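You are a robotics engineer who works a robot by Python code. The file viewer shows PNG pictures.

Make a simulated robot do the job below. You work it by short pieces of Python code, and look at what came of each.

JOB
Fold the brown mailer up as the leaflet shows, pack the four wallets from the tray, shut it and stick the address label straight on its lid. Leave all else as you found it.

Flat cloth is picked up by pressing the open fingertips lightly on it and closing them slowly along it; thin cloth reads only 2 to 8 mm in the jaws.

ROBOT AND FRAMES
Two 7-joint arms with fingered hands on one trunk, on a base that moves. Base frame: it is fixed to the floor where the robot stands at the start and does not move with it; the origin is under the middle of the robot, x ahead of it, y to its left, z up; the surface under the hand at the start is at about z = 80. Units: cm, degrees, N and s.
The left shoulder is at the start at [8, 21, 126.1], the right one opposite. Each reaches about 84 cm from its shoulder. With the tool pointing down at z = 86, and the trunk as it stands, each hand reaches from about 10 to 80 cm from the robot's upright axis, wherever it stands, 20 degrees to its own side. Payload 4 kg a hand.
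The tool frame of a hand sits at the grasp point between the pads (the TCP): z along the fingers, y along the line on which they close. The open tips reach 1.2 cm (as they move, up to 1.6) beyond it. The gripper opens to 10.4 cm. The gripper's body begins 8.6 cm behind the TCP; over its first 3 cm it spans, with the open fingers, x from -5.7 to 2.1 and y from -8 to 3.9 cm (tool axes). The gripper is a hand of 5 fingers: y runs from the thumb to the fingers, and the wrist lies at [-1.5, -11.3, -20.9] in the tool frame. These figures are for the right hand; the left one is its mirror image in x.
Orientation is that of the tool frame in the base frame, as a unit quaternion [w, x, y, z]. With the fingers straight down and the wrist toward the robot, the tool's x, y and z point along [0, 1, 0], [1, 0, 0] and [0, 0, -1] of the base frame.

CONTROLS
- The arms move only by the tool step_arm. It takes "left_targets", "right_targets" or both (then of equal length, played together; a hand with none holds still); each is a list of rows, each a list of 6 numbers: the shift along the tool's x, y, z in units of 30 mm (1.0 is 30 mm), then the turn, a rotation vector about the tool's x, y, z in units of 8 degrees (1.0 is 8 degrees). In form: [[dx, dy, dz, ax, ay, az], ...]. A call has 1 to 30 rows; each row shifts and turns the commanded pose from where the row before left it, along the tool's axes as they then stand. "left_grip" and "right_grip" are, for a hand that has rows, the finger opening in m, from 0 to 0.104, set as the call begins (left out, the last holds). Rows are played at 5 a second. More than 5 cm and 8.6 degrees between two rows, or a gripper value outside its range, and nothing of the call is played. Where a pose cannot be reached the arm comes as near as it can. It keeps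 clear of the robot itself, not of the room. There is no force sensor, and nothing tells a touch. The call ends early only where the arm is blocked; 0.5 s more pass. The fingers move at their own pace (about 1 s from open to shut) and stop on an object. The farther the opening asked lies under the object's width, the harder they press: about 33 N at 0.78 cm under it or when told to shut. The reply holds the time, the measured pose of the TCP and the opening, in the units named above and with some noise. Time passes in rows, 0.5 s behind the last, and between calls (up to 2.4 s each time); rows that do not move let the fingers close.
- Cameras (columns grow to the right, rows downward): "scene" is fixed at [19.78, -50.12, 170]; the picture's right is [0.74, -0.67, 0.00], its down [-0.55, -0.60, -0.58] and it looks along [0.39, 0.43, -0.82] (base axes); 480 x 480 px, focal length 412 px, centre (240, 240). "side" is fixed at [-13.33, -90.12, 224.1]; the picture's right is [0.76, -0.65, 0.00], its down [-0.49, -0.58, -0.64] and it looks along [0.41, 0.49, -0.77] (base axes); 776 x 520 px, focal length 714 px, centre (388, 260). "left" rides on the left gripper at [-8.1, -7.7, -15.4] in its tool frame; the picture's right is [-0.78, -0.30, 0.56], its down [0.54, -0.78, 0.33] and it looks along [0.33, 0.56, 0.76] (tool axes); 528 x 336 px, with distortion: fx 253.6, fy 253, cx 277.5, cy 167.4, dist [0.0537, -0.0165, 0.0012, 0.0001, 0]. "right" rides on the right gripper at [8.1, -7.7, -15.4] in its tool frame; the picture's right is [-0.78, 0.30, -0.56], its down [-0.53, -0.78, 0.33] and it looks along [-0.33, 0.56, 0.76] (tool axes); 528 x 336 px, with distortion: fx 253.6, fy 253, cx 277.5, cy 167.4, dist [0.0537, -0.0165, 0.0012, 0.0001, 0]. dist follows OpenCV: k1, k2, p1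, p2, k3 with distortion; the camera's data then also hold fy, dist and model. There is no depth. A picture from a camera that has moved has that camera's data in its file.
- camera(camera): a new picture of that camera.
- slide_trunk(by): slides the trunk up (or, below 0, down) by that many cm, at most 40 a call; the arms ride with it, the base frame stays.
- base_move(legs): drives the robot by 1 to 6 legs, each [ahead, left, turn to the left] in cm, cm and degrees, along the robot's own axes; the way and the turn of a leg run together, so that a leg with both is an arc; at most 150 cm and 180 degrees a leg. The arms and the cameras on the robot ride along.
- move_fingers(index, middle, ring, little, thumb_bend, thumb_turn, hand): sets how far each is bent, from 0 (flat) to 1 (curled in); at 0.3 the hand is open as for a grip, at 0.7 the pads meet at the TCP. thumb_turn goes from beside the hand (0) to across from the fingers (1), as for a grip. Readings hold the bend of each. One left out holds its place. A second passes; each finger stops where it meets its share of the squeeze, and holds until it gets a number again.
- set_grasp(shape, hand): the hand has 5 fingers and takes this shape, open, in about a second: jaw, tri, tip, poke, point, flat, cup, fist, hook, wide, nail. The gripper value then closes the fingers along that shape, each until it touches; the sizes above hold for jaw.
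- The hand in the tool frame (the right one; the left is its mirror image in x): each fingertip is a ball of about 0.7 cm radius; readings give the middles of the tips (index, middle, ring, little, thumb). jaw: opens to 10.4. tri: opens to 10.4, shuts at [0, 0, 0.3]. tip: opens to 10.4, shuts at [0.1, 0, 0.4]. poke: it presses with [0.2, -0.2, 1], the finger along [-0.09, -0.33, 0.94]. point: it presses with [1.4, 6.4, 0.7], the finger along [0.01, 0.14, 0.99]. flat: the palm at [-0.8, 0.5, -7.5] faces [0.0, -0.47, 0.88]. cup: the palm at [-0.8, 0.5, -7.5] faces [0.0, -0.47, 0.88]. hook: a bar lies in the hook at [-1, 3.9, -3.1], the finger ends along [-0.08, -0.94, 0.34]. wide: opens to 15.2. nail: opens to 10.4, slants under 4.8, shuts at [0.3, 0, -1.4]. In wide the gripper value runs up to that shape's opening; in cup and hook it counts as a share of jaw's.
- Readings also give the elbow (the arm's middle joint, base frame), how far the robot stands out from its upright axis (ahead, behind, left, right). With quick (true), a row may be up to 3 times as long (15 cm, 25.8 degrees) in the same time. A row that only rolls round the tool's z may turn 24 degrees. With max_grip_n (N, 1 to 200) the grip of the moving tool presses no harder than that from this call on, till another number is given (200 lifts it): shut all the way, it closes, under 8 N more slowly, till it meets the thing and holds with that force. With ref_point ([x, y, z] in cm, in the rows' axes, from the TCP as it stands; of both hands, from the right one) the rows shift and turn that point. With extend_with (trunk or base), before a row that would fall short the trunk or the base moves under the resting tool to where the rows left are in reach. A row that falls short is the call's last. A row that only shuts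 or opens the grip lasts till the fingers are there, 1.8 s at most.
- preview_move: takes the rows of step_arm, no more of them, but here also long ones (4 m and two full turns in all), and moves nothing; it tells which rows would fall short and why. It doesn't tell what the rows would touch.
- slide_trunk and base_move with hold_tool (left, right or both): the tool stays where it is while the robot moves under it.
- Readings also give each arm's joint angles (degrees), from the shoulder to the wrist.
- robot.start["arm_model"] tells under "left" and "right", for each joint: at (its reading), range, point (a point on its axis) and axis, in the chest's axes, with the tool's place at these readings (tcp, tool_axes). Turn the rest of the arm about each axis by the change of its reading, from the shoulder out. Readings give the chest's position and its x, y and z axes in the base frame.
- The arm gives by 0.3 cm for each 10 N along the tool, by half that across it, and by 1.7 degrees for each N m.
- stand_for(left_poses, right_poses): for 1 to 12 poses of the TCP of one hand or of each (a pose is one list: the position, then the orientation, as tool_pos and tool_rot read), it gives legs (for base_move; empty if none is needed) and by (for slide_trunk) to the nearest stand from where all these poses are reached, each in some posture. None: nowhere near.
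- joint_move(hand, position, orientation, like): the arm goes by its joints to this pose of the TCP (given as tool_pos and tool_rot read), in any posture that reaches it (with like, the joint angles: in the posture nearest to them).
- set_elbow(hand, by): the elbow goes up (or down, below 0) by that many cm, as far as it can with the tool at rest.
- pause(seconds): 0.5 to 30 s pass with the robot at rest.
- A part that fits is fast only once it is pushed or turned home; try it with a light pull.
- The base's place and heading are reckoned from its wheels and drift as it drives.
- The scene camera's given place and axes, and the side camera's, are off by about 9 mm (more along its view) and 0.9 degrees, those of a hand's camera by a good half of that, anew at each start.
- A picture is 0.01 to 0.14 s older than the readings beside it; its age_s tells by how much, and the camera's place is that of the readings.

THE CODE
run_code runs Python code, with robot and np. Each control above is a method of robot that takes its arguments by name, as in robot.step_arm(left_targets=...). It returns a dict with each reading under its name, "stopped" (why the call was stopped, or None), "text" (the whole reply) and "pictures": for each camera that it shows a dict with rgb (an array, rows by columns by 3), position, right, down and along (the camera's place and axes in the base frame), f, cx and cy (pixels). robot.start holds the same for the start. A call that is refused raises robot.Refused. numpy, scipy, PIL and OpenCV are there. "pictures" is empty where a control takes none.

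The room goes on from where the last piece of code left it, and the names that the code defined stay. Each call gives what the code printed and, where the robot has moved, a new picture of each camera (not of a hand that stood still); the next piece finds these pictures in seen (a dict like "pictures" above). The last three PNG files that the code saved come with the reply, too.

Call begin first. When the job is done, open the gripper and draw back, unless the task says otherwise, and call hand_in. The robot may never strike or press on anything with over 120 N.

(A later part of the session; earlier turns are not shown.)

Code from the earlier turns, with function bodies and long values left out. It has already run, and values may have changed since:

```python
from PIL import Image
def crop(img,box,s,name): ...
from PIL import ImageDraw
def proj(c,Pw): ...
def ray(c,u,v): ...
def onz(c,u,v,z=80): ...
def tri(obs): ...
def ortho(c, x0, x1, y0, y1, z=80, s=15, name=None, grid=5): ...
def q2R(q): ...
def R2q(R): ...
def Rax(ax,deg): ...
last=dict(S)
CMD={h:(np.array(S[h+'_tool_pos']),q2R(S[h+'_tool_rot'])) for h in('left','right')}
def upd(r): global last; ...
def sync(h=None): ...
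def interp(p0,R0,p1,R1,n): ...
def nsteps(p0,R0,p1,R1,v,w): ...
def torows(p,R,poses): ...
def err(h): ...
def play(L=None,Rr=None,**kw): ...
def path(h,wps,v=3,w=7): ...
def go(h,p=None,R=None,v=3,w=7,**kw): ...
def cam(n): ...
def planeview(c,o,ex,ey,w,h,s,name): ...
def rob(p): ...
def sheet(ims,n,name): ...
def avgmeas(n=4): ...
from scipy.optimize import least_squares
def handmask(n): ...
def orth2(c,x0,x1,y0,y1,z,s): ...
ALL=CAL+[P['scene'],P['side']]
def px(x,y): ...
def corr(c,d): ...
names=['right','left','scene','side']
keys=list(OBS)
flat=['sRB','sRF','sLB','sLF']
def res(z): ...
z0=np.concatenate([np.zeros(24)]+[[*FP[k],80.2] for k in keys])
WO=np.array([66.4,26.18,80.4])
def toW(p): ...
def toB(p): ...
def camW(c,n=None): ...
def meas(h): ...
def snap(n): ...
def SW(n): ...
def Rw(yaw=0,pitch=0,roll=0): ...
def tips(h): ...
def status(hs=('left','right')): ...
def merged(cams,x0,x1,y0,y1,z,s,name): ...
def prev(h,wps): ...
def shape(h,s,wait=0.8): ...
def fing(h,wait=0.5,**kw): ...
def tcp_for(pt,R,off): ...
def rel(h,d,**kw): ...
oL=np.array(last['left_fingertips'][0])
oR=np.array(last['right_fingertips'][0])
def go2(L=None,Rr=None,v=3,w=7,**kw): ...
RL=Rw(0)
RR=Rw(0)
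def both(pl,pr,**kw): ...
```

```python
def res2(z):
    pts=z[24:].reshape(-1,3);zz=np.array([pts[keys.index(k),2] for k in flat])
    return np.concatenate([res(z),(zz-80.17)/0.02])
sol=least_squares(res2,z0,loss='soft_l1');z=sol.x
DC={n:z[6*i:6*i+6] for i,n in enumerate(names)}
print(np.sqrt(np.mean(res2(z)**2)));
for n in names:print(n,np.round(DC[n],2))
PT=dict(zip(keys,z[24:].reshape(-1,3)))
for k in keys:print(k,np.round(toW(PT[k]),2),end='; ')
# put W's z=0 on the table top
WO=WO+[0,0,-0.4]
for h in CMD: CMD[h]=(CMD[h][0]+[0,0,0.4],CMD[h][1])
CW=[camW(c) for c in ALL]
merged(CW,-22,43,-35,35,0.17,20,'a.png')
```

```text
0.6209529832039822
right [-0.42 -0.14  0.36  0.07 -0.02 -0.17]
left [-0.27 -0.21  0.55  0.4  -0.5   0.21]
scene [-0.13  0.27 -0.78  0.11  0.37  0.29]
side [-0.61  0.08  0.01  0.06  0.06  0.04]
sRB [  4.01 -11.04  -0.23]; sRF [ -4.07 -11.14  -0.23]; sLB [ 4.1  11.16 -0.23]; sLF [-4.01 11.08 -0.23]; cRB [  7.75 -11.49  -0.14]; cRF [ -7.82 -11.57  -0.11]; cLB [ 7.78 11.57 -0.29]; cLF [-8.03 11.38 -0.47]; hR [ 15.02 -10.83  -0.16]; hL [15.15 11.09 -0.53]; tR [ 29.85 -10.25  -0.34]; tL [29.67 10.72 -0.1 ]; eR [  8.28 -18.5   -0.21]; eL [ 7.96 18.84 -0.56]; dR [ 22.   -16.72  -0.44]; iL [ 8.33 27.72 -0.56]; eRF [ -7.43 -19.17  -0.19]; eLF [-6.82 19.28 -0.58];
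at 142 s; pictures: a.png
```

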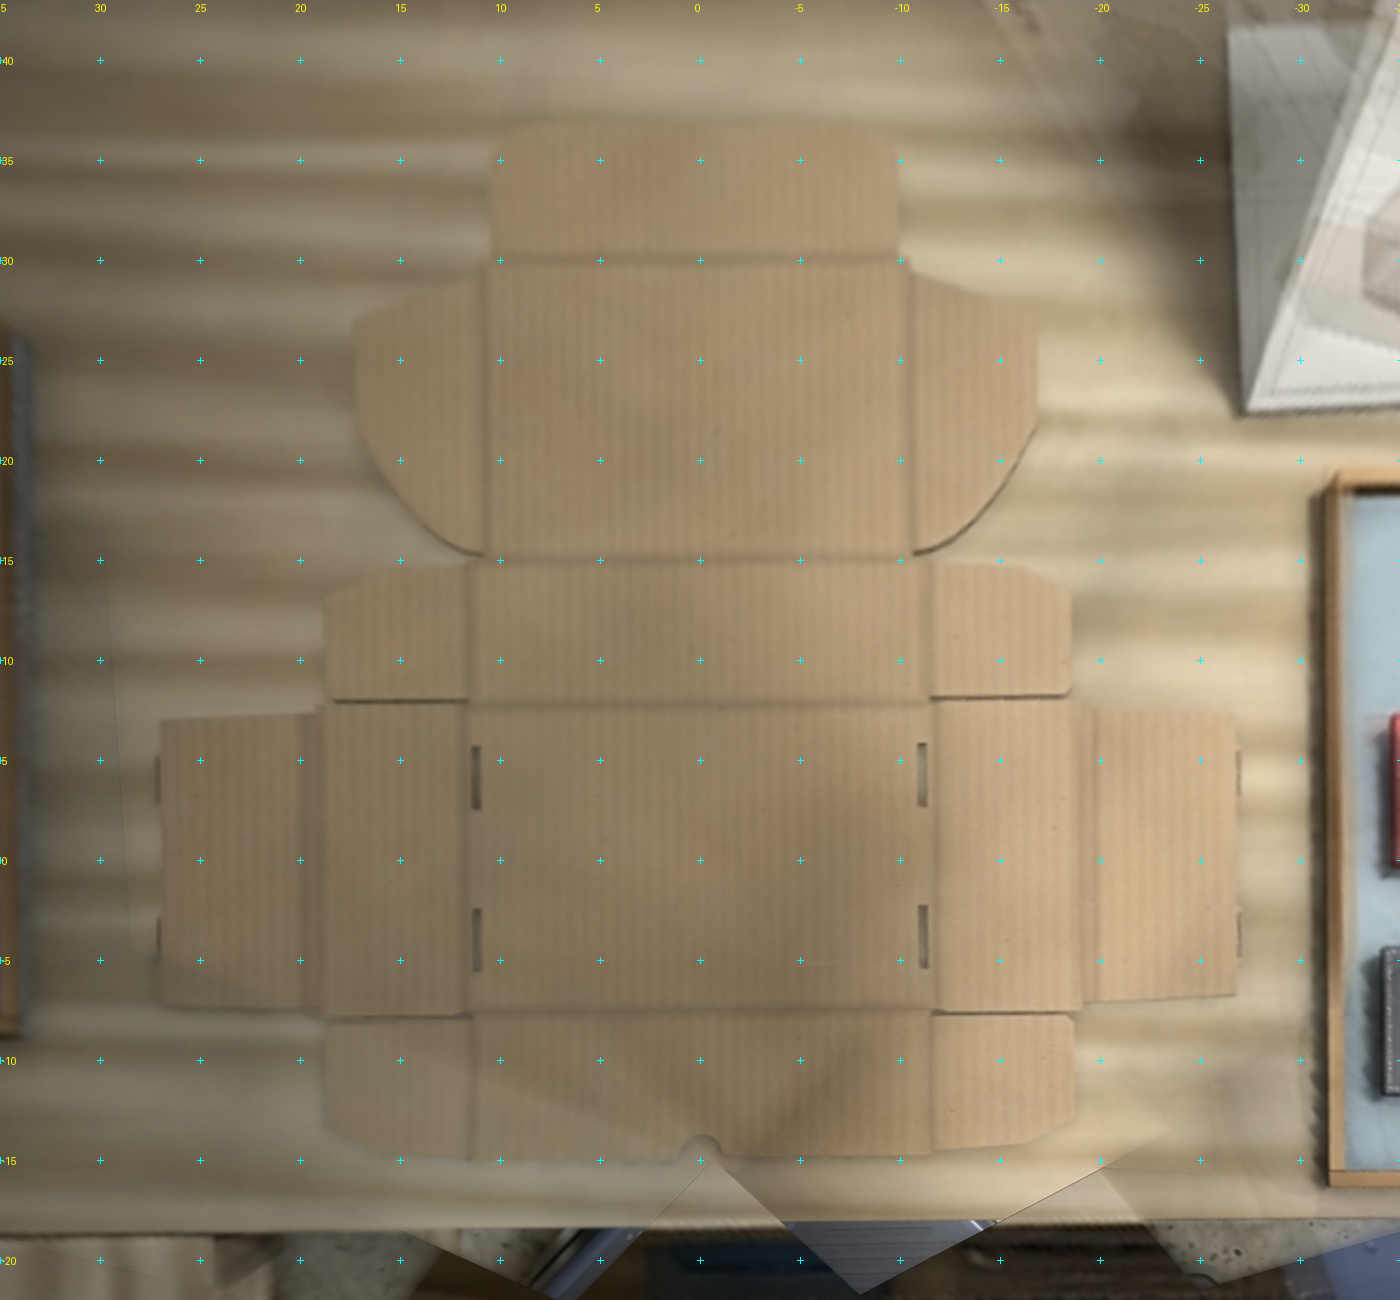

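```python
def mir(poly,s): return [(x,s*y) for x,y in poly]
PAN={'bot':(None,None,None,[(-7.65,-11.7),(7.65,-11.7),(7.65,11.7),(-7.65,11.7)]),
 'F':('bot',(-7.65,0),(0,1,0),[(-7.65,-11.45),(-14.95,-11.45),(-14.95,-1.05),(-14.2,-0.75),(-13.9,0),(-14.2,0.75),(-14.95,1.05),(-14.95,11.45),(-7.65,11.45)]),
 'B':('bot',(7.65,0),(0,-1,0),[(7.65,-11.45),(15,-11.45),(15,11.45),(7.65,11.45)]),
 'lid':('B',(15,0),(0,-1,0),[(15,-10.7),(29.95,-10.7),(29.95,10.7),(15,10.7)]),
 'T':('lid',(29.95,0),(0,-1,0),[(29.95,-10.25),(35.3,-10.25),(36.4,-9.6),(36.8,-8.5),(36.8,8.5),(36.4,9.6),(35.3,10.25),(29.95,10.25)])}
for n,s_ in(('L',1),('R',-1)):
    PAN['eF'+n]=('F',(0,s_*11.45),(s_,0,0),mir([(-7.9,11.45),(-7.9,18.3),(-8.3,18.75),(-13.2,18.75),(-14.4,16.2),(-14.7,11.45)],s_))
    PAN['eB'+n]=('B',(0,s_*11.45),(s_,0,0),mir([(7.9,11.45),(7.9,18.3),(8.3,18.75),(13.2,18.75),(14.5,16.2),(14.75,11.45)],s_))
    PAN['S'+n]=('bot',(0,s_*11.7),(s_,0,0),mir([(-7.7,11.7),(-7.7,19.05),(7.7,19.05),(7.7,11.7)],s_))
    PAN['r'+n]=('S'+n,(0,s_*19.05),(s_,0,0),mir([(-7.4,19.05),(-7.4,19.7),(7.4,19.7),(7.4,19.05)],s_))
    PAN['I'+n]=('r'+n,(0,s_*19.7),(s_,0,0),mir([(-7.35,19.7),(-7.1,26.9),(7.1,26.9),(7.35,19.7)],s_))
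    PAN['d'+n]=('lid',(0,s_*10.7),(s_,0,0),mir([(15.2,10.7),(15.7,12.4),(17.3,14.3),(19.5,16),(21.8,17.05),(26.9,17.05),(29.3,10.7)],s_))
ST={'x':-7.9,'y':0.35,'yaw':0.0};ST.update({k:0. for k in PAN if k!='bot'})
def panT(k,st):
    if k=='bot': return Rax('z',st['yaw']),np.array([st['x'],st['y'],0.09+st.get('z',0)])
    par,pt,ax,_=PAN[k];R,t=panT(par,st);Q=Rax(ax,st[k]);p=np.array([*pt,0.])
    return R@Q,t+R@(p-Q@p)
def pp(k,x,y,zz=0,st=None):
    R,t=panT(k,st or ST);return t+R@np.array([x,y,zz],float)
def outline(k,st): 
    R,t=panT(k,st);return np.array([[*p,0] for p in PAN[k][3]])@R.T+t
def overlay(c,name=None,st=None,sc=2,box=None,only=None,pts=None,gam=1.0):
    st=st or ST;im=c['rgb']
    if gam!=1: im=(255*(im/255.)**gam).astype(np.uint8)
    I=Image.fromarray(im);b=box or (0,0,I.width,I.height)
    I=I.crop(b);I=I.resize((int(I.width*sc),int(I.height*sc)),Image.BICUBIC);D=ImageDraw.Draw(I)
    f=lambda P_:(proj(c,P_)-b[:2])*sc
    for k in (PAN if only is None else only):
        o=outline(k,st)
        for a,e in zip(o,np.roll(o,-1,0)):
            n=max(2,int(np.linalg.norm(a-e)/0.4));L=np.linspace(a,e,n)
            d=L-c['position'];ok=d@c['along']>0.5*np.linalg.norm(d,axis=1)
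            for (u,v) in f(L)[ok]: D.rectangle([u-.5,v-.5,u+.5,v+.5],fill=(0,255,255))
    if pts is not None:
        for u,v in f(pts): D.ellipse([u-3,v-3,u+3,v+3],outline=(255,0,0))
    if name:I.save(name)
    return I
def bx(x,y,z=0): return Rax('z',ST['yaw'])@np.array([x,y,z],float)+[ST['x'],ST['y'],0]
rel('left',[0.7,0,0]);rel('right',[0.7,0,0]);go2((CMD['left'][0]+[0,0,8],None),(CMD['right'][0]+[0,0,8],None))
fing('right',index=0.0,wait=1.0);oRs=np.array(last['right_fingertips'][0]);print(last['right_fingertips'],last['right_bend'])
oL=np.array([-1.38,6.29,-0.03]);oR=np.array([1.38,6.29,-0.03])
RL=Rw(-60);RR=Rw(45)
def arcF(a,r=5.3,off=0.75,y=-3.5):
    st=dict(ST);st['F']=a;return pp('F',-7.65-r,y,-off,st)
print(prev('left',[(tcp_for(bx(3.5,4,6),RL,oL),RL),(tcp_for(bx(3.5,4,0.5),RL,oL),RL)]))
print(prev('right',[(tcp_for(p,RR,oRs),RR) for p in [[-26,-6,6],[-26,-6,-2.5],[-21,-3,-2.5],arcF(30),arcF(90),arcF(140)]]))
```

```text
[[1.2, 9.65, -2.55], [-0.83, -0.72, -5.79], [-2.58, -0.96, -6.31], [-3.72, -0.96, -6.62], [1.7, 3.0, -2.61]] [0.0, 1.0, 1.0, 1.0, 0.98, 0.87]
every row is in reach
every row is in reach
at 148 s; pictures: scene, right, left, side
```

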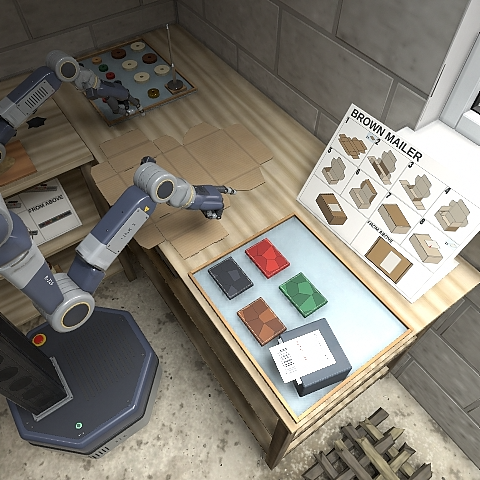

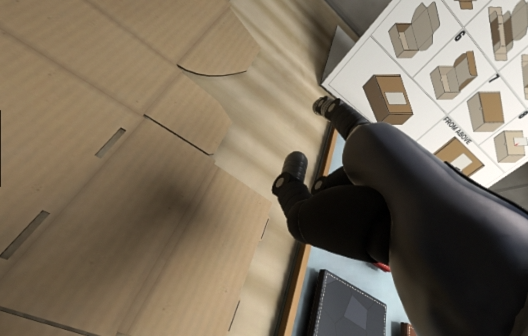

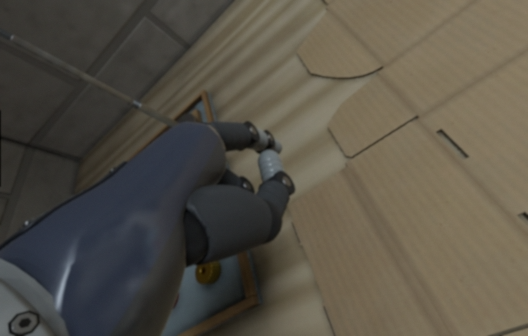

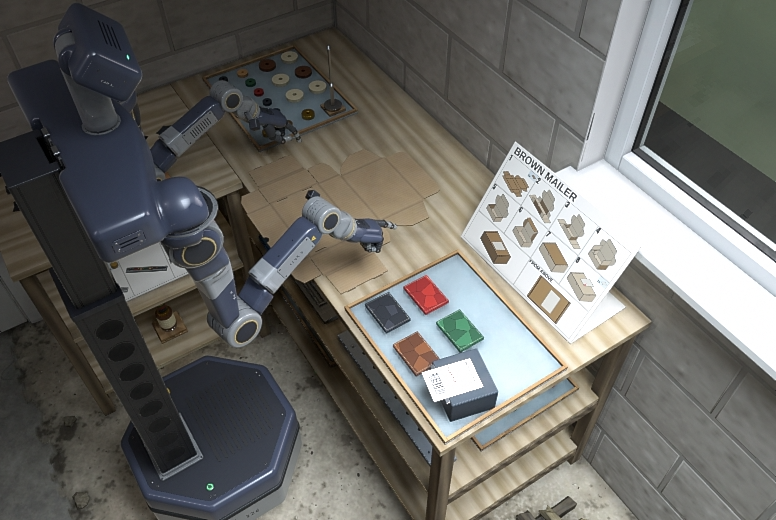

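```python
RLv=Rw(-10,15,-55);RRv=Rw(50,10,10)
pl=np.array([0,2,16.]);pr=np.array([0,-17,22.])
print(RLv@[-1,0,0], pr+RRv@[8.1,-7.7,-15.4], RRv@[0.17,0.52,1.01])
print(prev('left',[(pl,RLv)]),prev('right',[(pr,RRv)]))
go2((pl,RLv),(pr,RRv));status()
def handview(c,h,name=None,x=-0.8,s=30):
    p,R=meas(h);I=planeview(c,p+R@[x,-10,-16],R[:,1],R[:,2],23,19,s,None);D=ImageDraw.Draw(I)
    for y in range(-10,14,2):
        for z in range(-16,4,2):
            u=(y+10)*s;v=(z+16)*s;D.line([u-2,v,u+2,v],fill=(0,255,255));D.line([u,v-2,u,v+2],fill=(0,255,255))
        D.text(((y+10)*s,2),str(y),fill=(255,255,0))
    for z in range(-16,4,2):D.text((2,(z+16)*s),str(z),fill=(255,255,0))
    return I
handview(snap('right'),'left').save('a.png')
```

```text
[-0.30839171 -0.528047    0.79124012] [-10.78623577 -21.60490381  36.98372379] [ 0.17429738  0.74102473 -0.86017601]
every row is in reach every row is in reach
left pos [ 0.17  2.06 16.  ] err [0.17 0.06 0.  ] 0.3 w 9.61 J [43, 27, -41, 75, 85, -61, -18] elb [-40.  20.  18.]
right pos [ -0.27 -17.09  21.75] err [-0.27 -0.09 -0.25] 0.3 w 5.14 J [10, 39, -11, 85, 46, -91, -30] elb [-30. -34.  22.]
at 150 s; pictures: scene, right, left, side, a.png
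```

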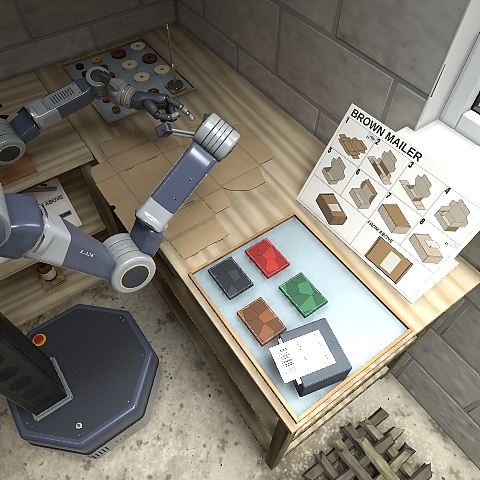

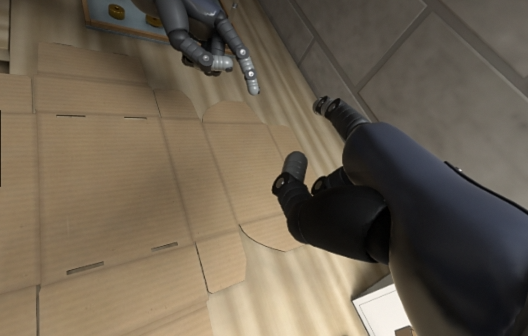

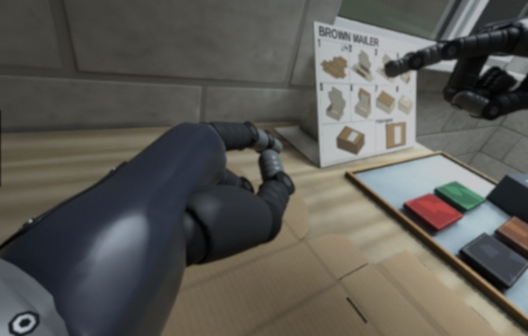

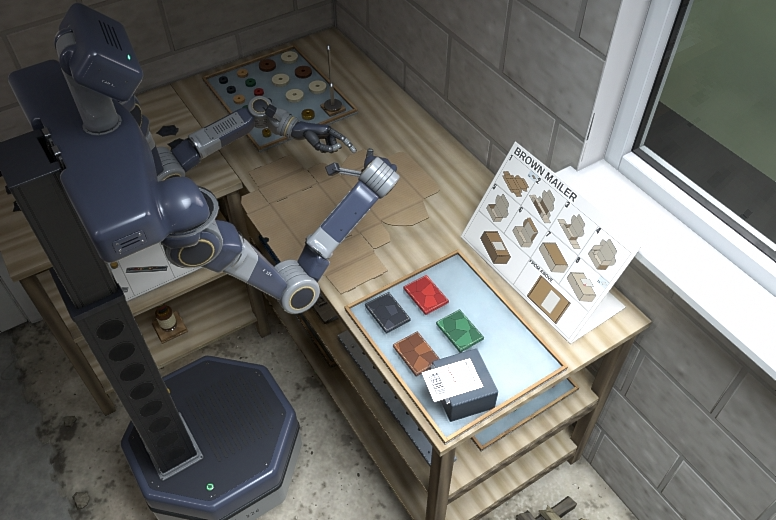

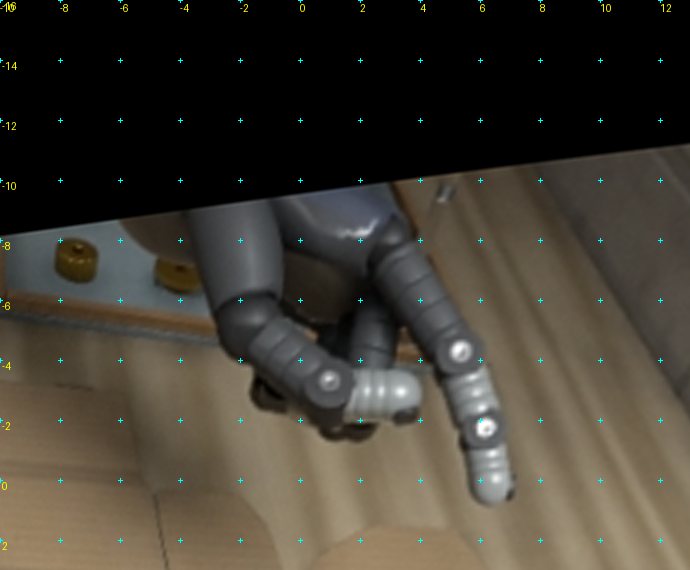

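```python
def grip(h,w,**kw):
    r=upd(robot.step_arm(**{h+'_targets':[[0]*6]*2,h+'_grip':w/100},**kw));return r
go('right',[0,-16,22],Rw(60,22,10))
ims=[];
def hv(t):
    I=handview(snap('right'),'left',s=22);ImageDraw.Draw(I).text((200,15),t,fill=(255,0,0));ims.append(I);print(t,last['left_fingertips'],last['left_grip_width'])
fing('left',index=0,wait=0.8);hv('straight')
shape('left','flat');hv('flat')
shape('left','jaw');hv('jaw')
grip('left',3);hv('jaw3')
grip('left',0.3);hv('jaw0')
shape('left','nail');grip('left',3);hv('nail3')
grip('left',0.5);hv('nail0.5')
shape('left','poke');hv('poke')
shape('left','point');hv('point')
sheet(ims,3,'a.png')
```

```text
straight [[-1.21, 9.69, -2.46], [0.93, -0.7, -5.72], [2.46, -1.03, -6.3], [3.7, -1.01, -6.69], [-1.81, 3.11, -2.64]] 5.12
flat [[-1.22, 9.36, -2.08], [1.06, 10.59, -2.02], [3.38, 9.81, -2.43], [5.52, 7.54, -3.71], [-4.06, 5.53, -4.72]] 0.0
jaw [[-0.6, 5.85, 0.23], [1.1, 5.99, 0.47], [2.67, 5.96, 0.02], [4.25, 5.72, -1.81], [-0.09, -5.93, 0.1]] 9.41
jaw3 [[-0.56, 2.31, 0.44], [1.2, 2.31, 0.4], [2.78, 2.33, 0.04], [4.23, 2.48, -1.18], [-0.04, -2.24, 0.31]] 2.88
jaw0 [[-0.6, 0.79, 0.45], [1.13, 0.83, 0.44], [2.71, 0.87, 0.04], [4.26, 1.18, -1.15], [0.0, -0.77, 0.32]] 0.29
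nail3 [[-0.16, 2.24, -1.36], [0.9, -0.4, -4.75], [2.54, -0.65, -5.53], [3.64, -0.78, -6.2], [-0.29, -2.33, -1.51]] 3.02
nail0.5 [[-0.35, 0.87, -1.35], [0.92, -0.47, -4.76], [2.54, -0.72, -5.62], [3.67, -0.84, -6.17], [-0.23, -1.05, -1.46]] 0.43
poke [[-0.3, -0.15, 0.25], [0.95, -0.28, -4.78], [2.44, -0.68, -5.49], [3.8, -0.85, -6.13], [-0.56, -0.39, -4.12]] 0.0
point [[-1.37, 5.87, 0.37], [1.04, -0.69, -5.79], [2.39, -0.9, -6.32], [3.7, -0.94, -6.68], [-1.8, 3.19, -2.75]] 0.0
at 171 s; pictures: scene, right, left, side, a.png
```

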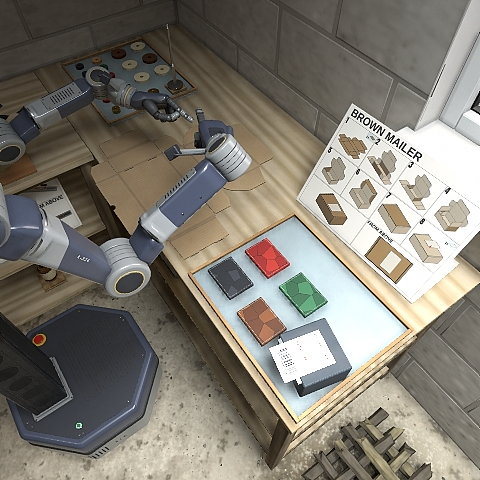

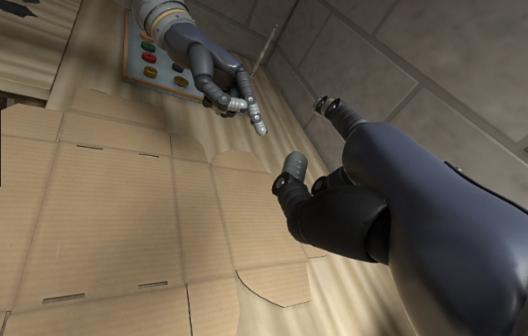

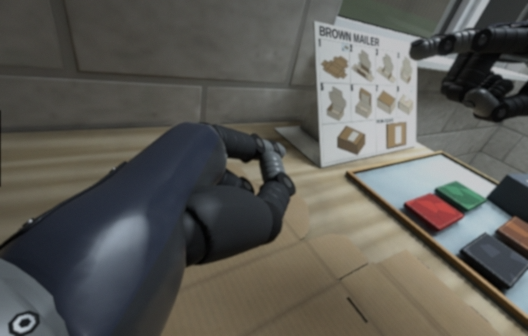

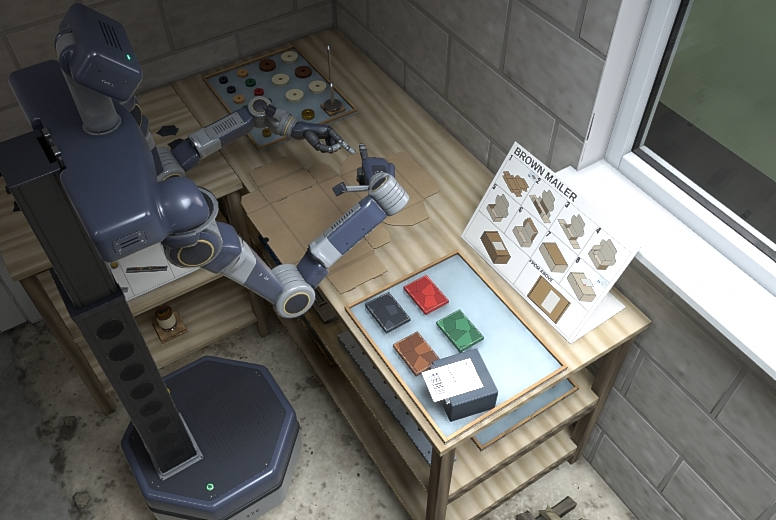

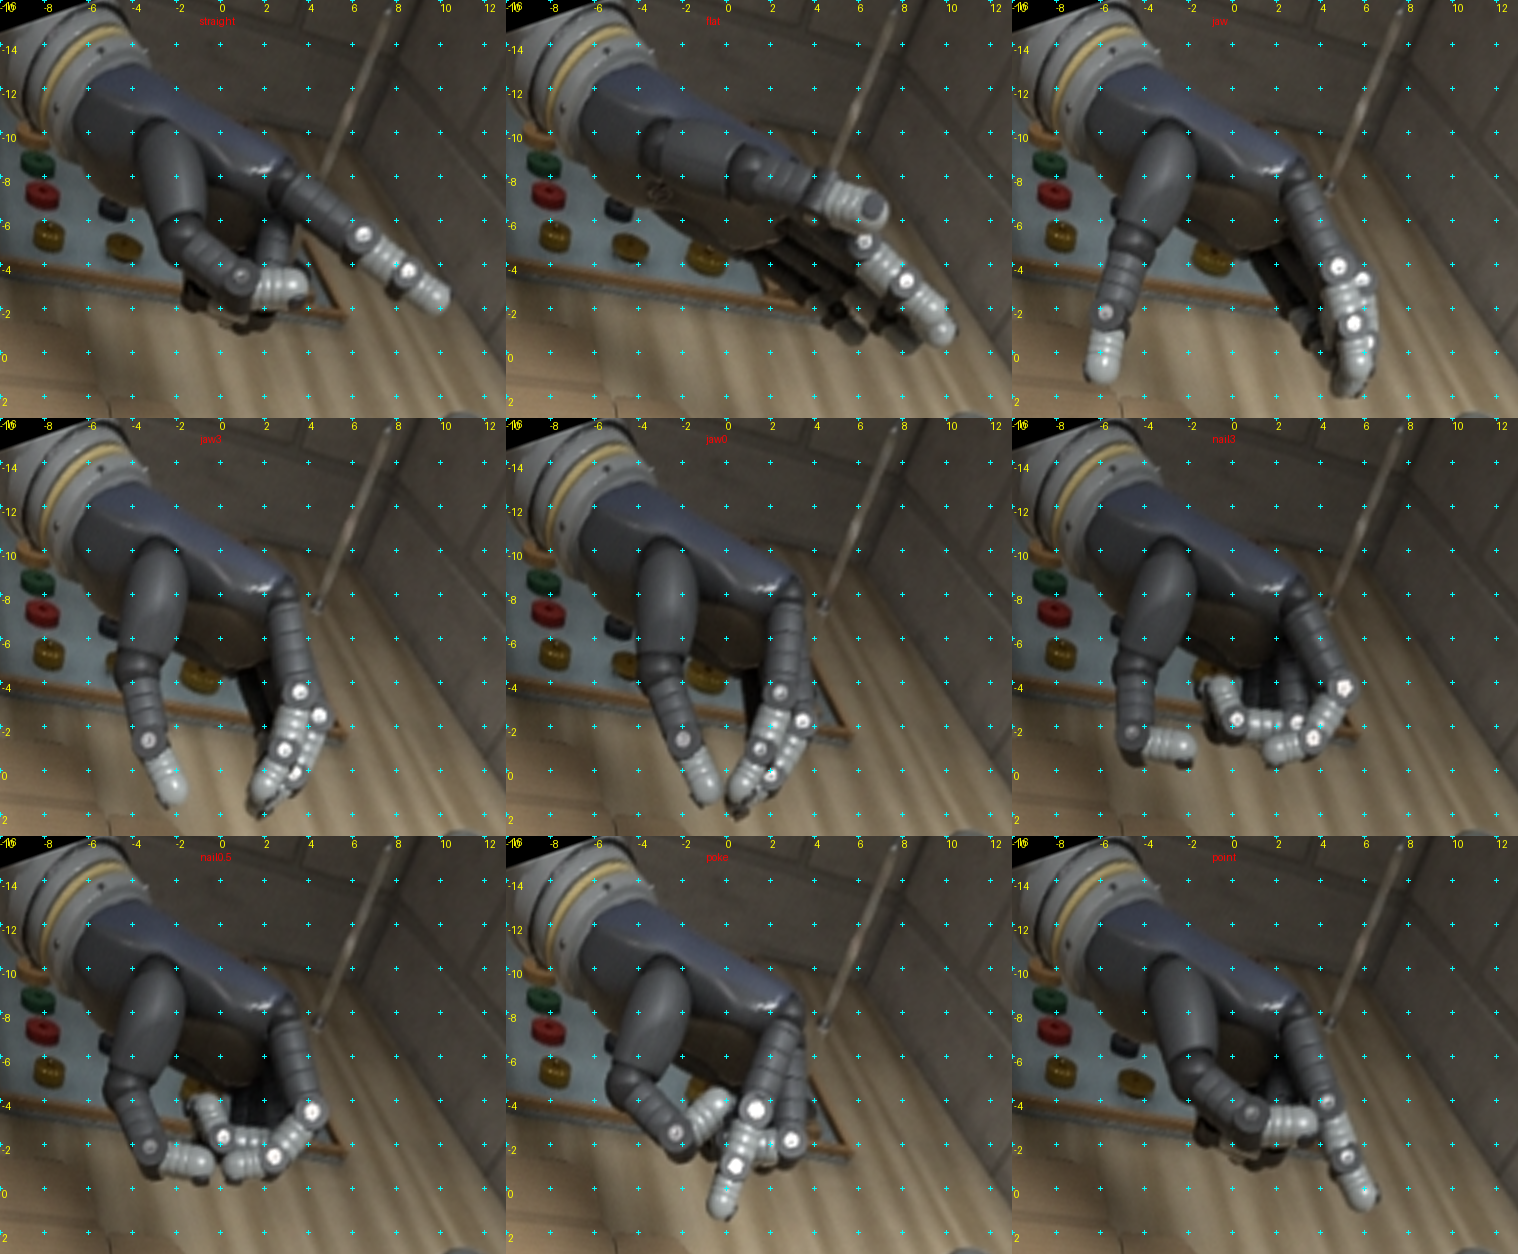

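```python
RL=Rw(-60);RR=Rw(25)
go2((tcp_for(bx(3.5,4,8),RL,oL),RL),(tcp_for([-24,-12,12],RR,oRs),RR))
print(last['left_fingertips'][0])
go2((tcp_for(bx(3.5,4,1.2),RL,oL),RL),(tcp_for([-25.5,-5,2],RR,oRs),RR),v=2)
go2((tcp_for(bx(3.5,4,0.15),RL,oL),RL),(tcp_for([-25.5,-5,-2.8],RR,oRs),RR),v=1)
status();print(np.round(tips('left')[0],2),np.round(tips('right')[0],2))
sheet([overlay(snap('left'),sc=1.5),overlay(snap('right'),sc=1.5)],2,'a.png')
```

```text
[-1.4, 5.9, 0.29]
left pos [-6.47 10.4   0.61] err [-0.12 -0.08  0.49] 1.4 w 0.0 J [53, 31, -61, 73, 61, -70, -64] elb [-41.  24.  20.]
right pos [-33.96 -10.22  -5.59] err [-0.22 -0.05 -0.24] 0.4 w 5.14 J [14, -45, -35, 103, -26, -28, 0] elb [-70. -27.  26.]
[-4.52  4.22  0.81] [-25.76  -5.    -3.  ]
at 178 s; pictures: scene, right, left, side, a.png
```

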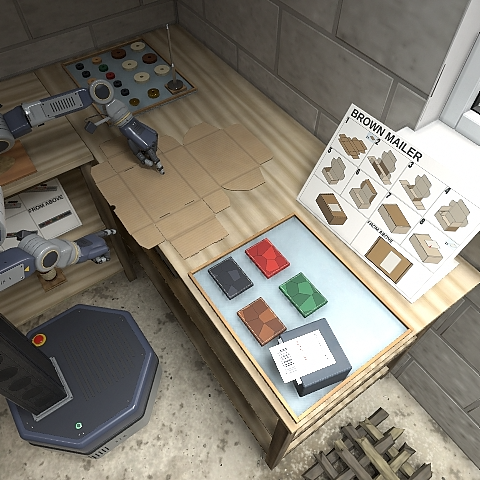

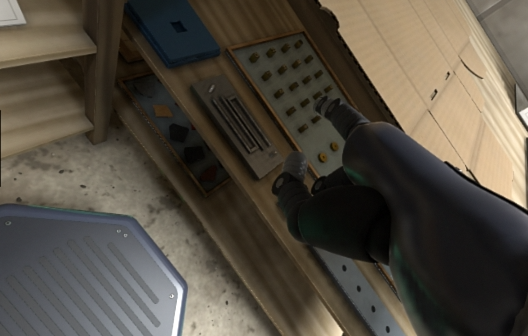

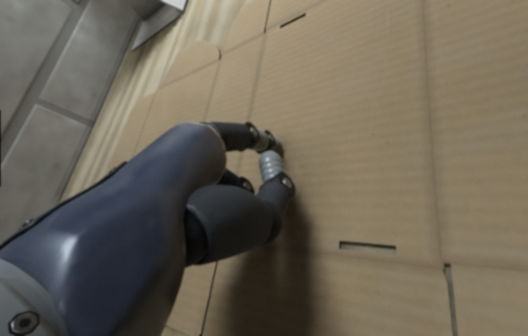

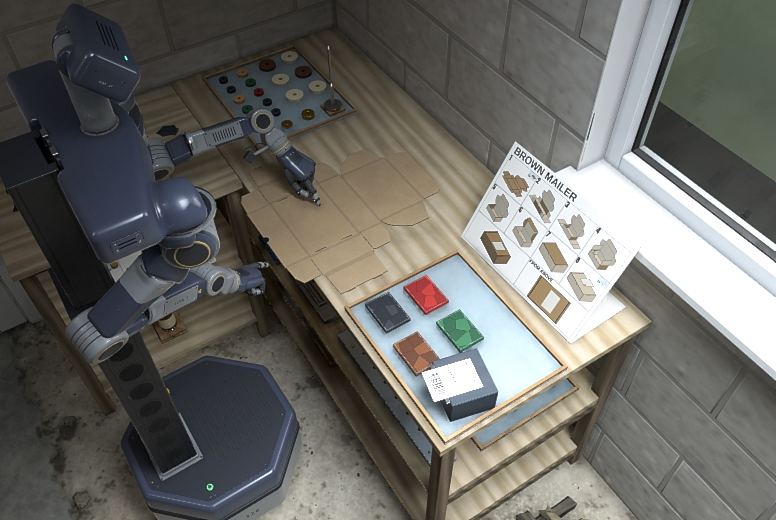

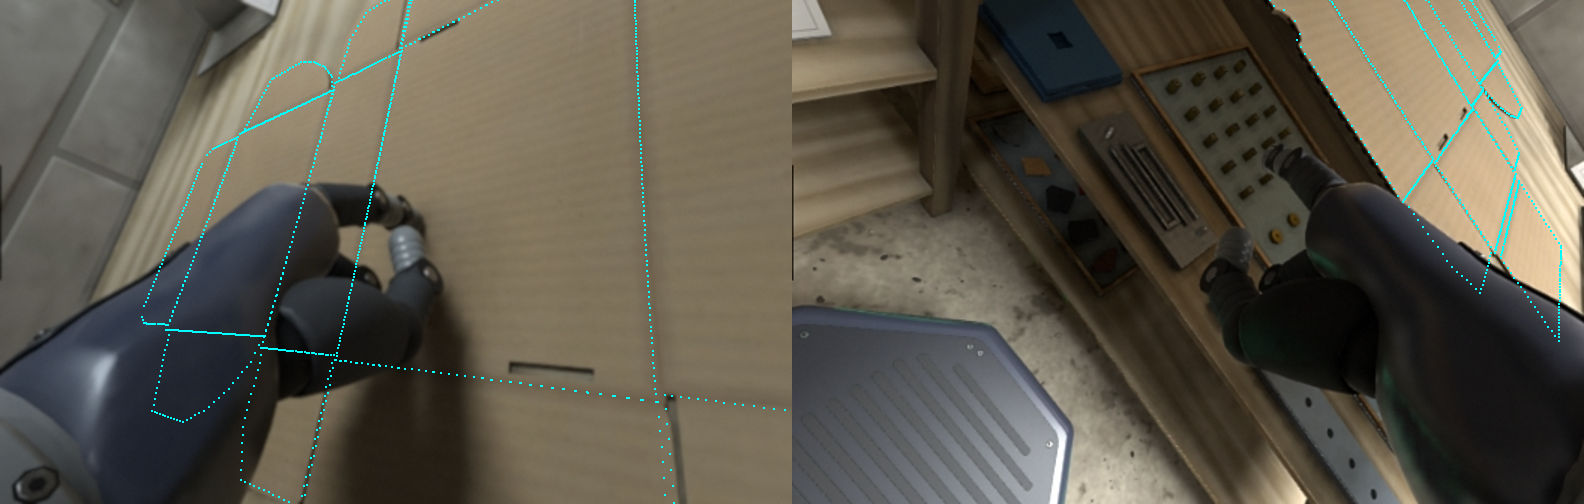

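```python
def tp(h,pts,R,off,v=1.0,**kw):
    ps=path(h,[(tcp_for(p,R,off),R) for p in pts],v,7)
    return play(L=ps,**kw) if h=='left' else play(Rr=ps,**kw)
tp('right',[[-20.6,-3.2,-2.8],[-20.6,-3.2,0]]+[arcF(a) for a in range(20,121,10)],RR,oRs)
status();ST['F']=120
ims=[overlay(snap('left'),sc=1.4),overlay(snap('right'),sc=1.4)]
tp('right',[arcF(a) for a in range(110,40,-10)]+[[-24,-3.2,6]],RR,oRs,v=1.5)
ST['F']=90
ims+=[overlay(snap('left'),sc=1.4),overlay(snap('right'),sc=1.4)]
sheet(ims,2,'a.png')
```

```text
left pos [-5.86 10.37  0.95] err [ 0.49 -0.12  0.83] 2.6 w 9.61 J [53, 31, -61, 73, 61, -69, -63] elb [-41.  23.  20.]
right pos [-22.09  -8.67   2.11] err [-0.3  -0.35 -0.39] 0.5 w 4.5 J [32, -24, -58, 107, -19, -57, -2] elb [-59. -26.  19.]
at 186 s; pictures: scene, right, left, side, a.png
```

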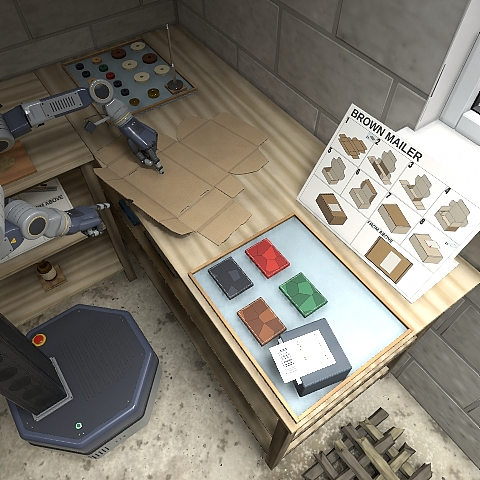

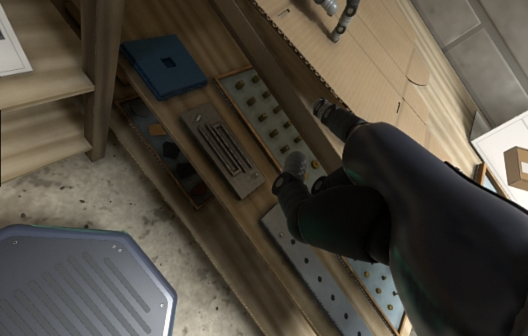

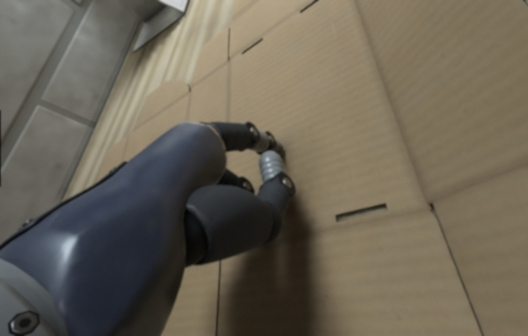

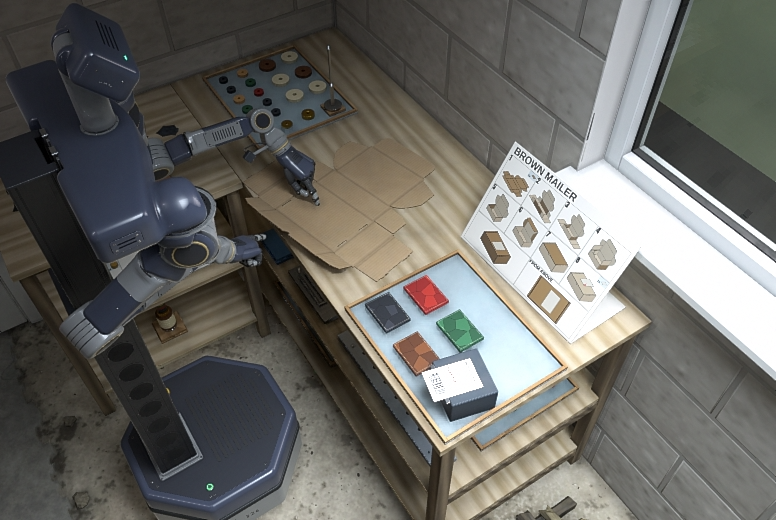

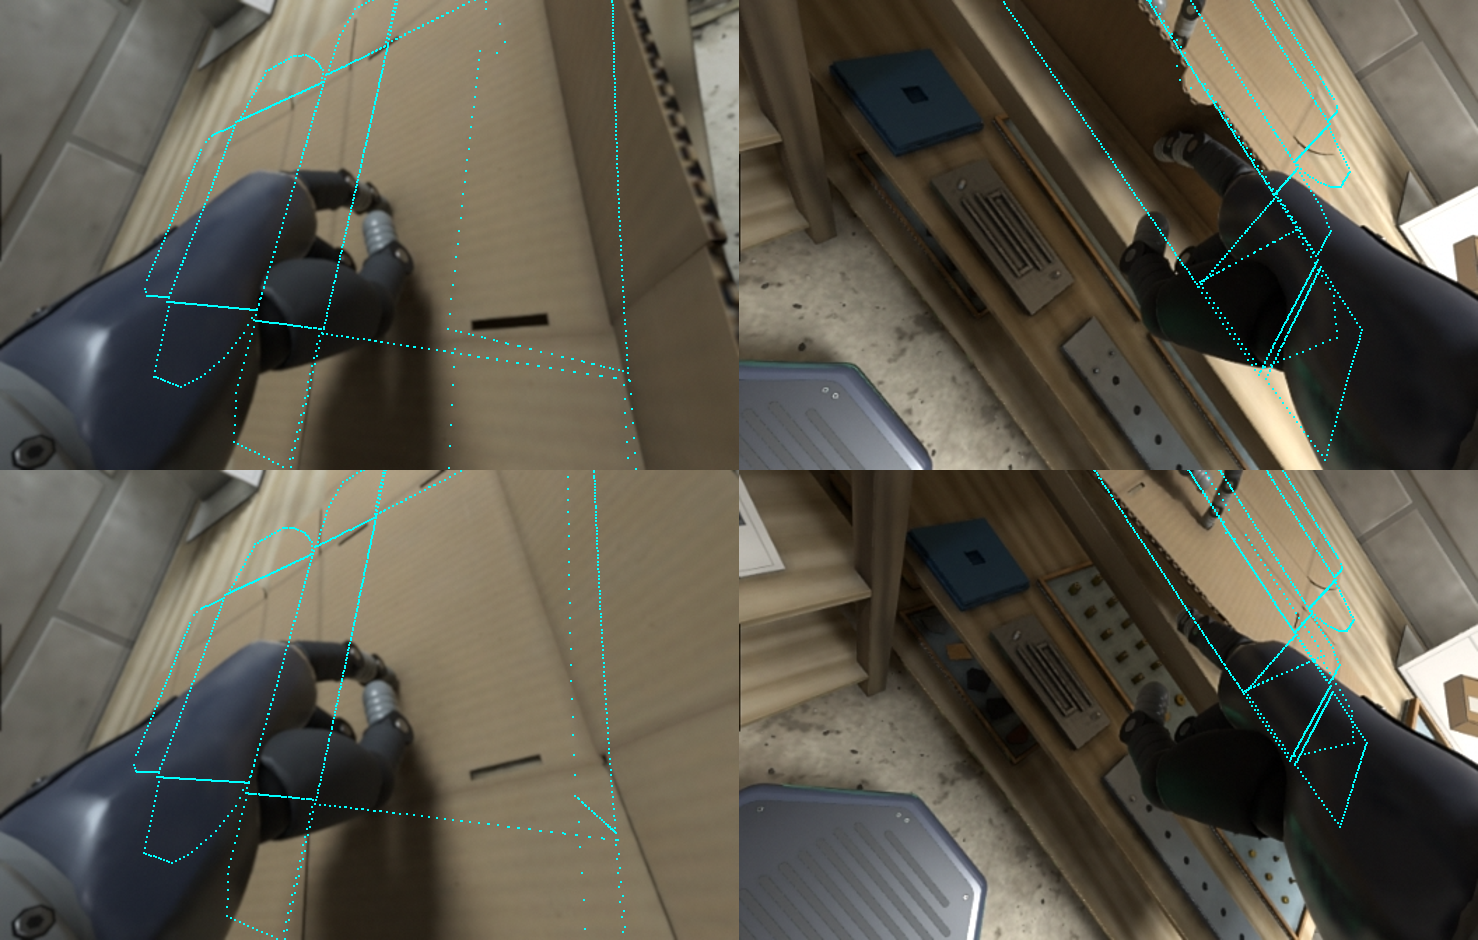

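```python
import time
go('right',[-25,-14,14],Rw(25));go('right',[-12,-18,16],Rw(25,0))
cr=snap('right');cl=snap('left');cs=snap('scene');cd=snap('side');status()
def fit(obs,free,st=None,show=True):
    st=dict(st or ST)
    def f(z):
        s_=dict(st);s_.update(zip(free,z))
        return np.concatenate([proj(c,pp(k,*p,st=s_))[0]-uv for c,k,p,uv in obs])
    so=least_squares(f,[st.get(k,0) for k in free]);st.update(zip(free,so.x))
    if show:print({k:round(st[k],2) for k in free},'rms',round(float(np.sqrt(np.mean(so.fun**2))),2))
    return st
def zoom(c,name=None,box=None,sc=2,gam=1.0,step=20):
    im=c['rgb']
    if gam!=1: im=(255*(im/255.)**gam).astype(np.uint8)
    I=Image.fromarray(im);b=box or (0,0,I.width,I.height);I=I.crop(b);I=I.resize((int(I.width*sc),int(I.height*sc)),Image.BICUBIC)
    if name:I.save(name)
    return I
zoom(cr,'a.png')
```

```text
left pos [-6.33 10.63  0.58] err [0.02 0.14 0.46] 1.5 w 0.01 J [53, 31, -61, 73, 61, -70, -64] elb [-41.  23.  20.]
right pos [-12.23 -18.07  15.71] err [-0.23 -0.07 -0.29] 0.5 w 5.18 J [40, 22, -64, 117, 17, -88, 10] elb [-40. -39.  18.]
at 188 s; pictures: scene, right, left, side, a.png
```

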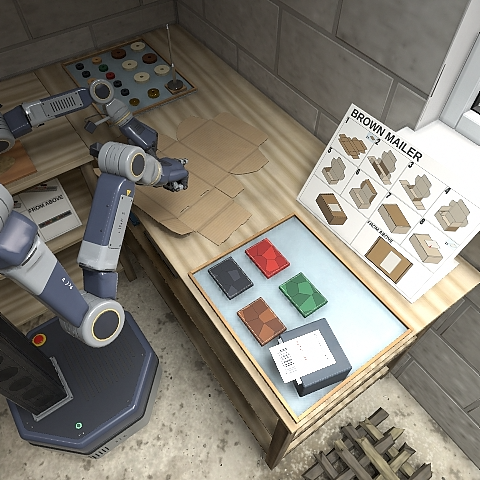

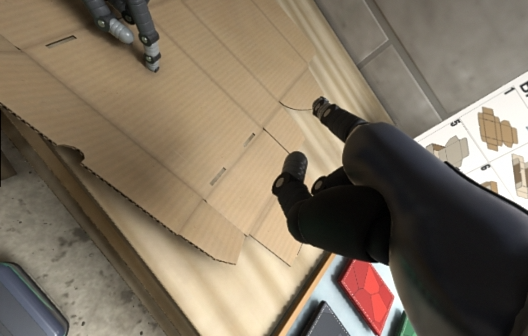

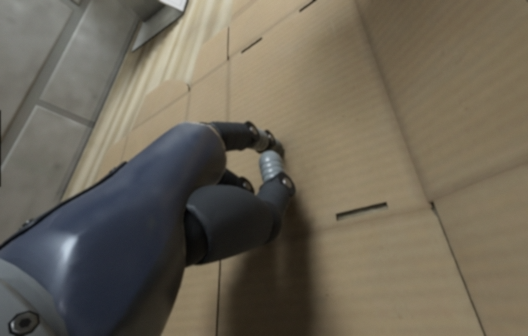

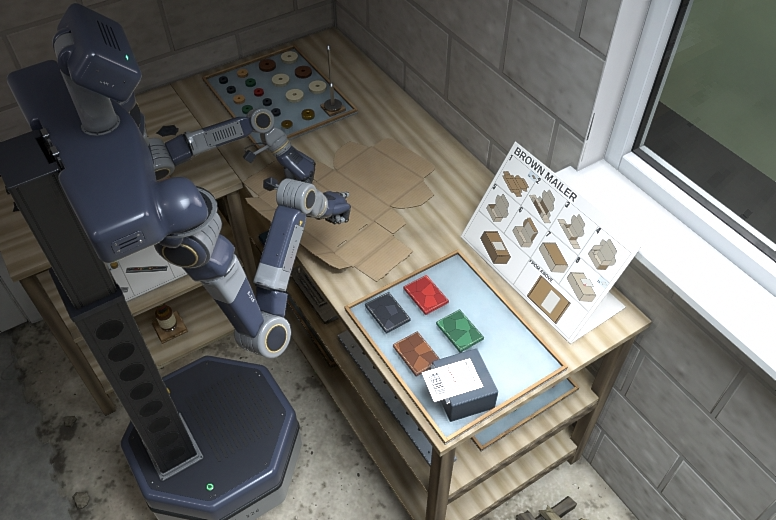

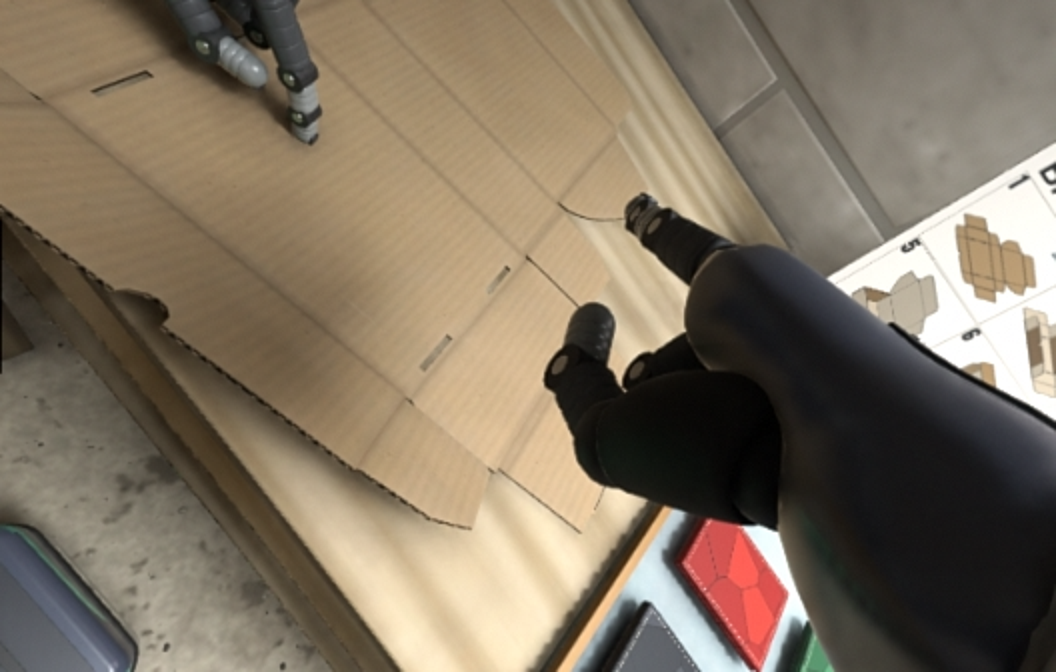

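```python
SL={'LF':(-4.05,11.12,0.08),'LB':(4.05,11.12,0.08),'RF':(-4.05,-11.12,0.08),'RB':(4.05,-11.12,0.08)}
A=lambda u,v,s=2:np.array([u/s,v/s])
obs=[(cr,'bot',SL['LF'],A(122,83)),(cr,'bot',SL['RF'],A(436,353)),(cr,'bot',SL['RB'],A(498,280)),(cr,'lid',(15.1,-10.8,0.08),A(561,204)),
(cr,'F',(-14.95,-11.45,0),A(359,469)),(cr,'F',(-14.95,-1.05,0),A(163,326)),(cr,'eFR',(-13.2,-18.75,0),A(472,527))]
ST['F']=40;ST=fit(obs,['x','y','yaw','F','eFR'])
overlay(cr,'a.png',sc=1.6)
```

```text
{'x': np.float64(-4.87), 'y': np.float64(-0.27), 'yaw': np.float64(14.94), 'F': np.float64(33.36), 'eFR': np.float64(-0.74)} rms 0.95
at 188 s; pictures: a.png
```

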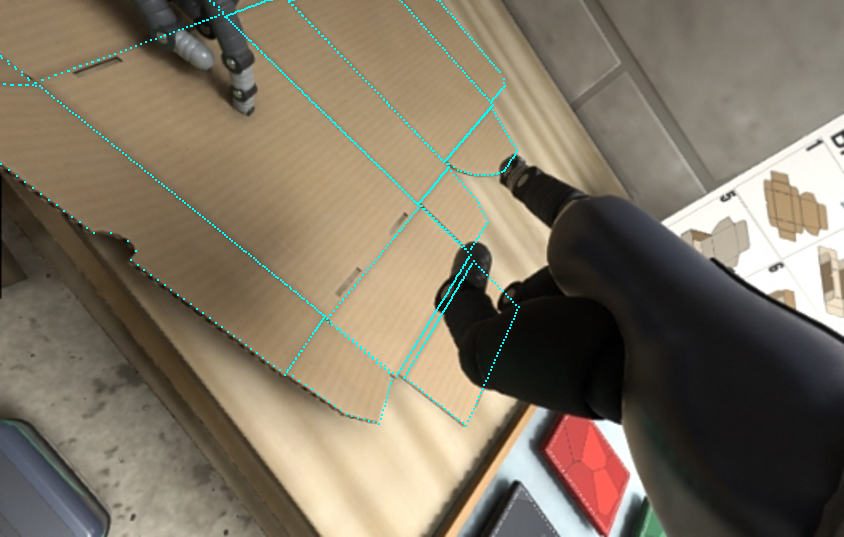

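```python
ST['eFR']=0
def Rb(yaw=0,pitch=0,roll=0): return Rw(ST['yaw']+yaw,pitch,roll)
def tobox(p): return (np.array(p)-[ST['x'],ST['y'],0])@Rax('z',ST['yaw'])
rel('left',[0,0,6],v=2);shape('left','jaw');shape('right','flat');grip('left',10.4)
oM=np.array([-1.09,10.66,-2.04])
RL=Rb(-90);RR=Rb(5)
def arcF(a,r=6.0,off=0.75,y=-3.0):
    st=dict(ST);st['F']=a;return pp('F',-7.65-r,y,-off,st)
print(prev('left',[(bx(1,-1.5,6),RL),(bx(1,-1.5,0),RL)]))
print(prev('right',[(tcp_for(p,RR,oM),RR) for p in [bx(-19,-3,10),bx(-18,-3,1.5),arcF(30),arcF(90),arcF(150)]]))
go2((bx(1,-1.5,6),RL),(tcp_for(bx(-19,-3,10),RR,oM),RR))
go2((bx(1,-1.5,1.8),RL),(tcp_for(bx(-18,-3,1.5),RR,oM),RR),v=2)
go('left',bx(1,-1.5,0.1),v=0.6);status();print(np.round(tobox(tips('left')),2),np.round(tobox(tips('right')),2))
```

```text
every row is in reach
every row is in reach
left pos [-3.54 -1.52  1.19] err [-0.02 -0.06  1.09] 1.8 w 9.64 J [29, 40, -60, 62, 68, -65, -64] elb [-33.  21.  22.]
right pos [-32.24 -10.22  -0.99] err [-0.36  0.2  -0.45] 0.6 w 9.63 J [14, -45, -40, 110, -34, -38, 9] elb [-69. -28.  26.]
[[ 0.43 -7.25  1.03]
 [ 2.04 -7.36  1.1 ]
 [ 3.71 -7.47  1.38]
 [ 5.26 -7.07  3.23]
 [ 0.91  4.59  0.93]] [[-19.55  -0.39   1.63]
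 [-18.37  -2.57   1.05]
 [-18.93  -4.79   1.48]
 [-20.96  -7.34   2.67]
 [-23.7    1.95   3.69]]
at 199 s; pictures: scene, right, left, side
```

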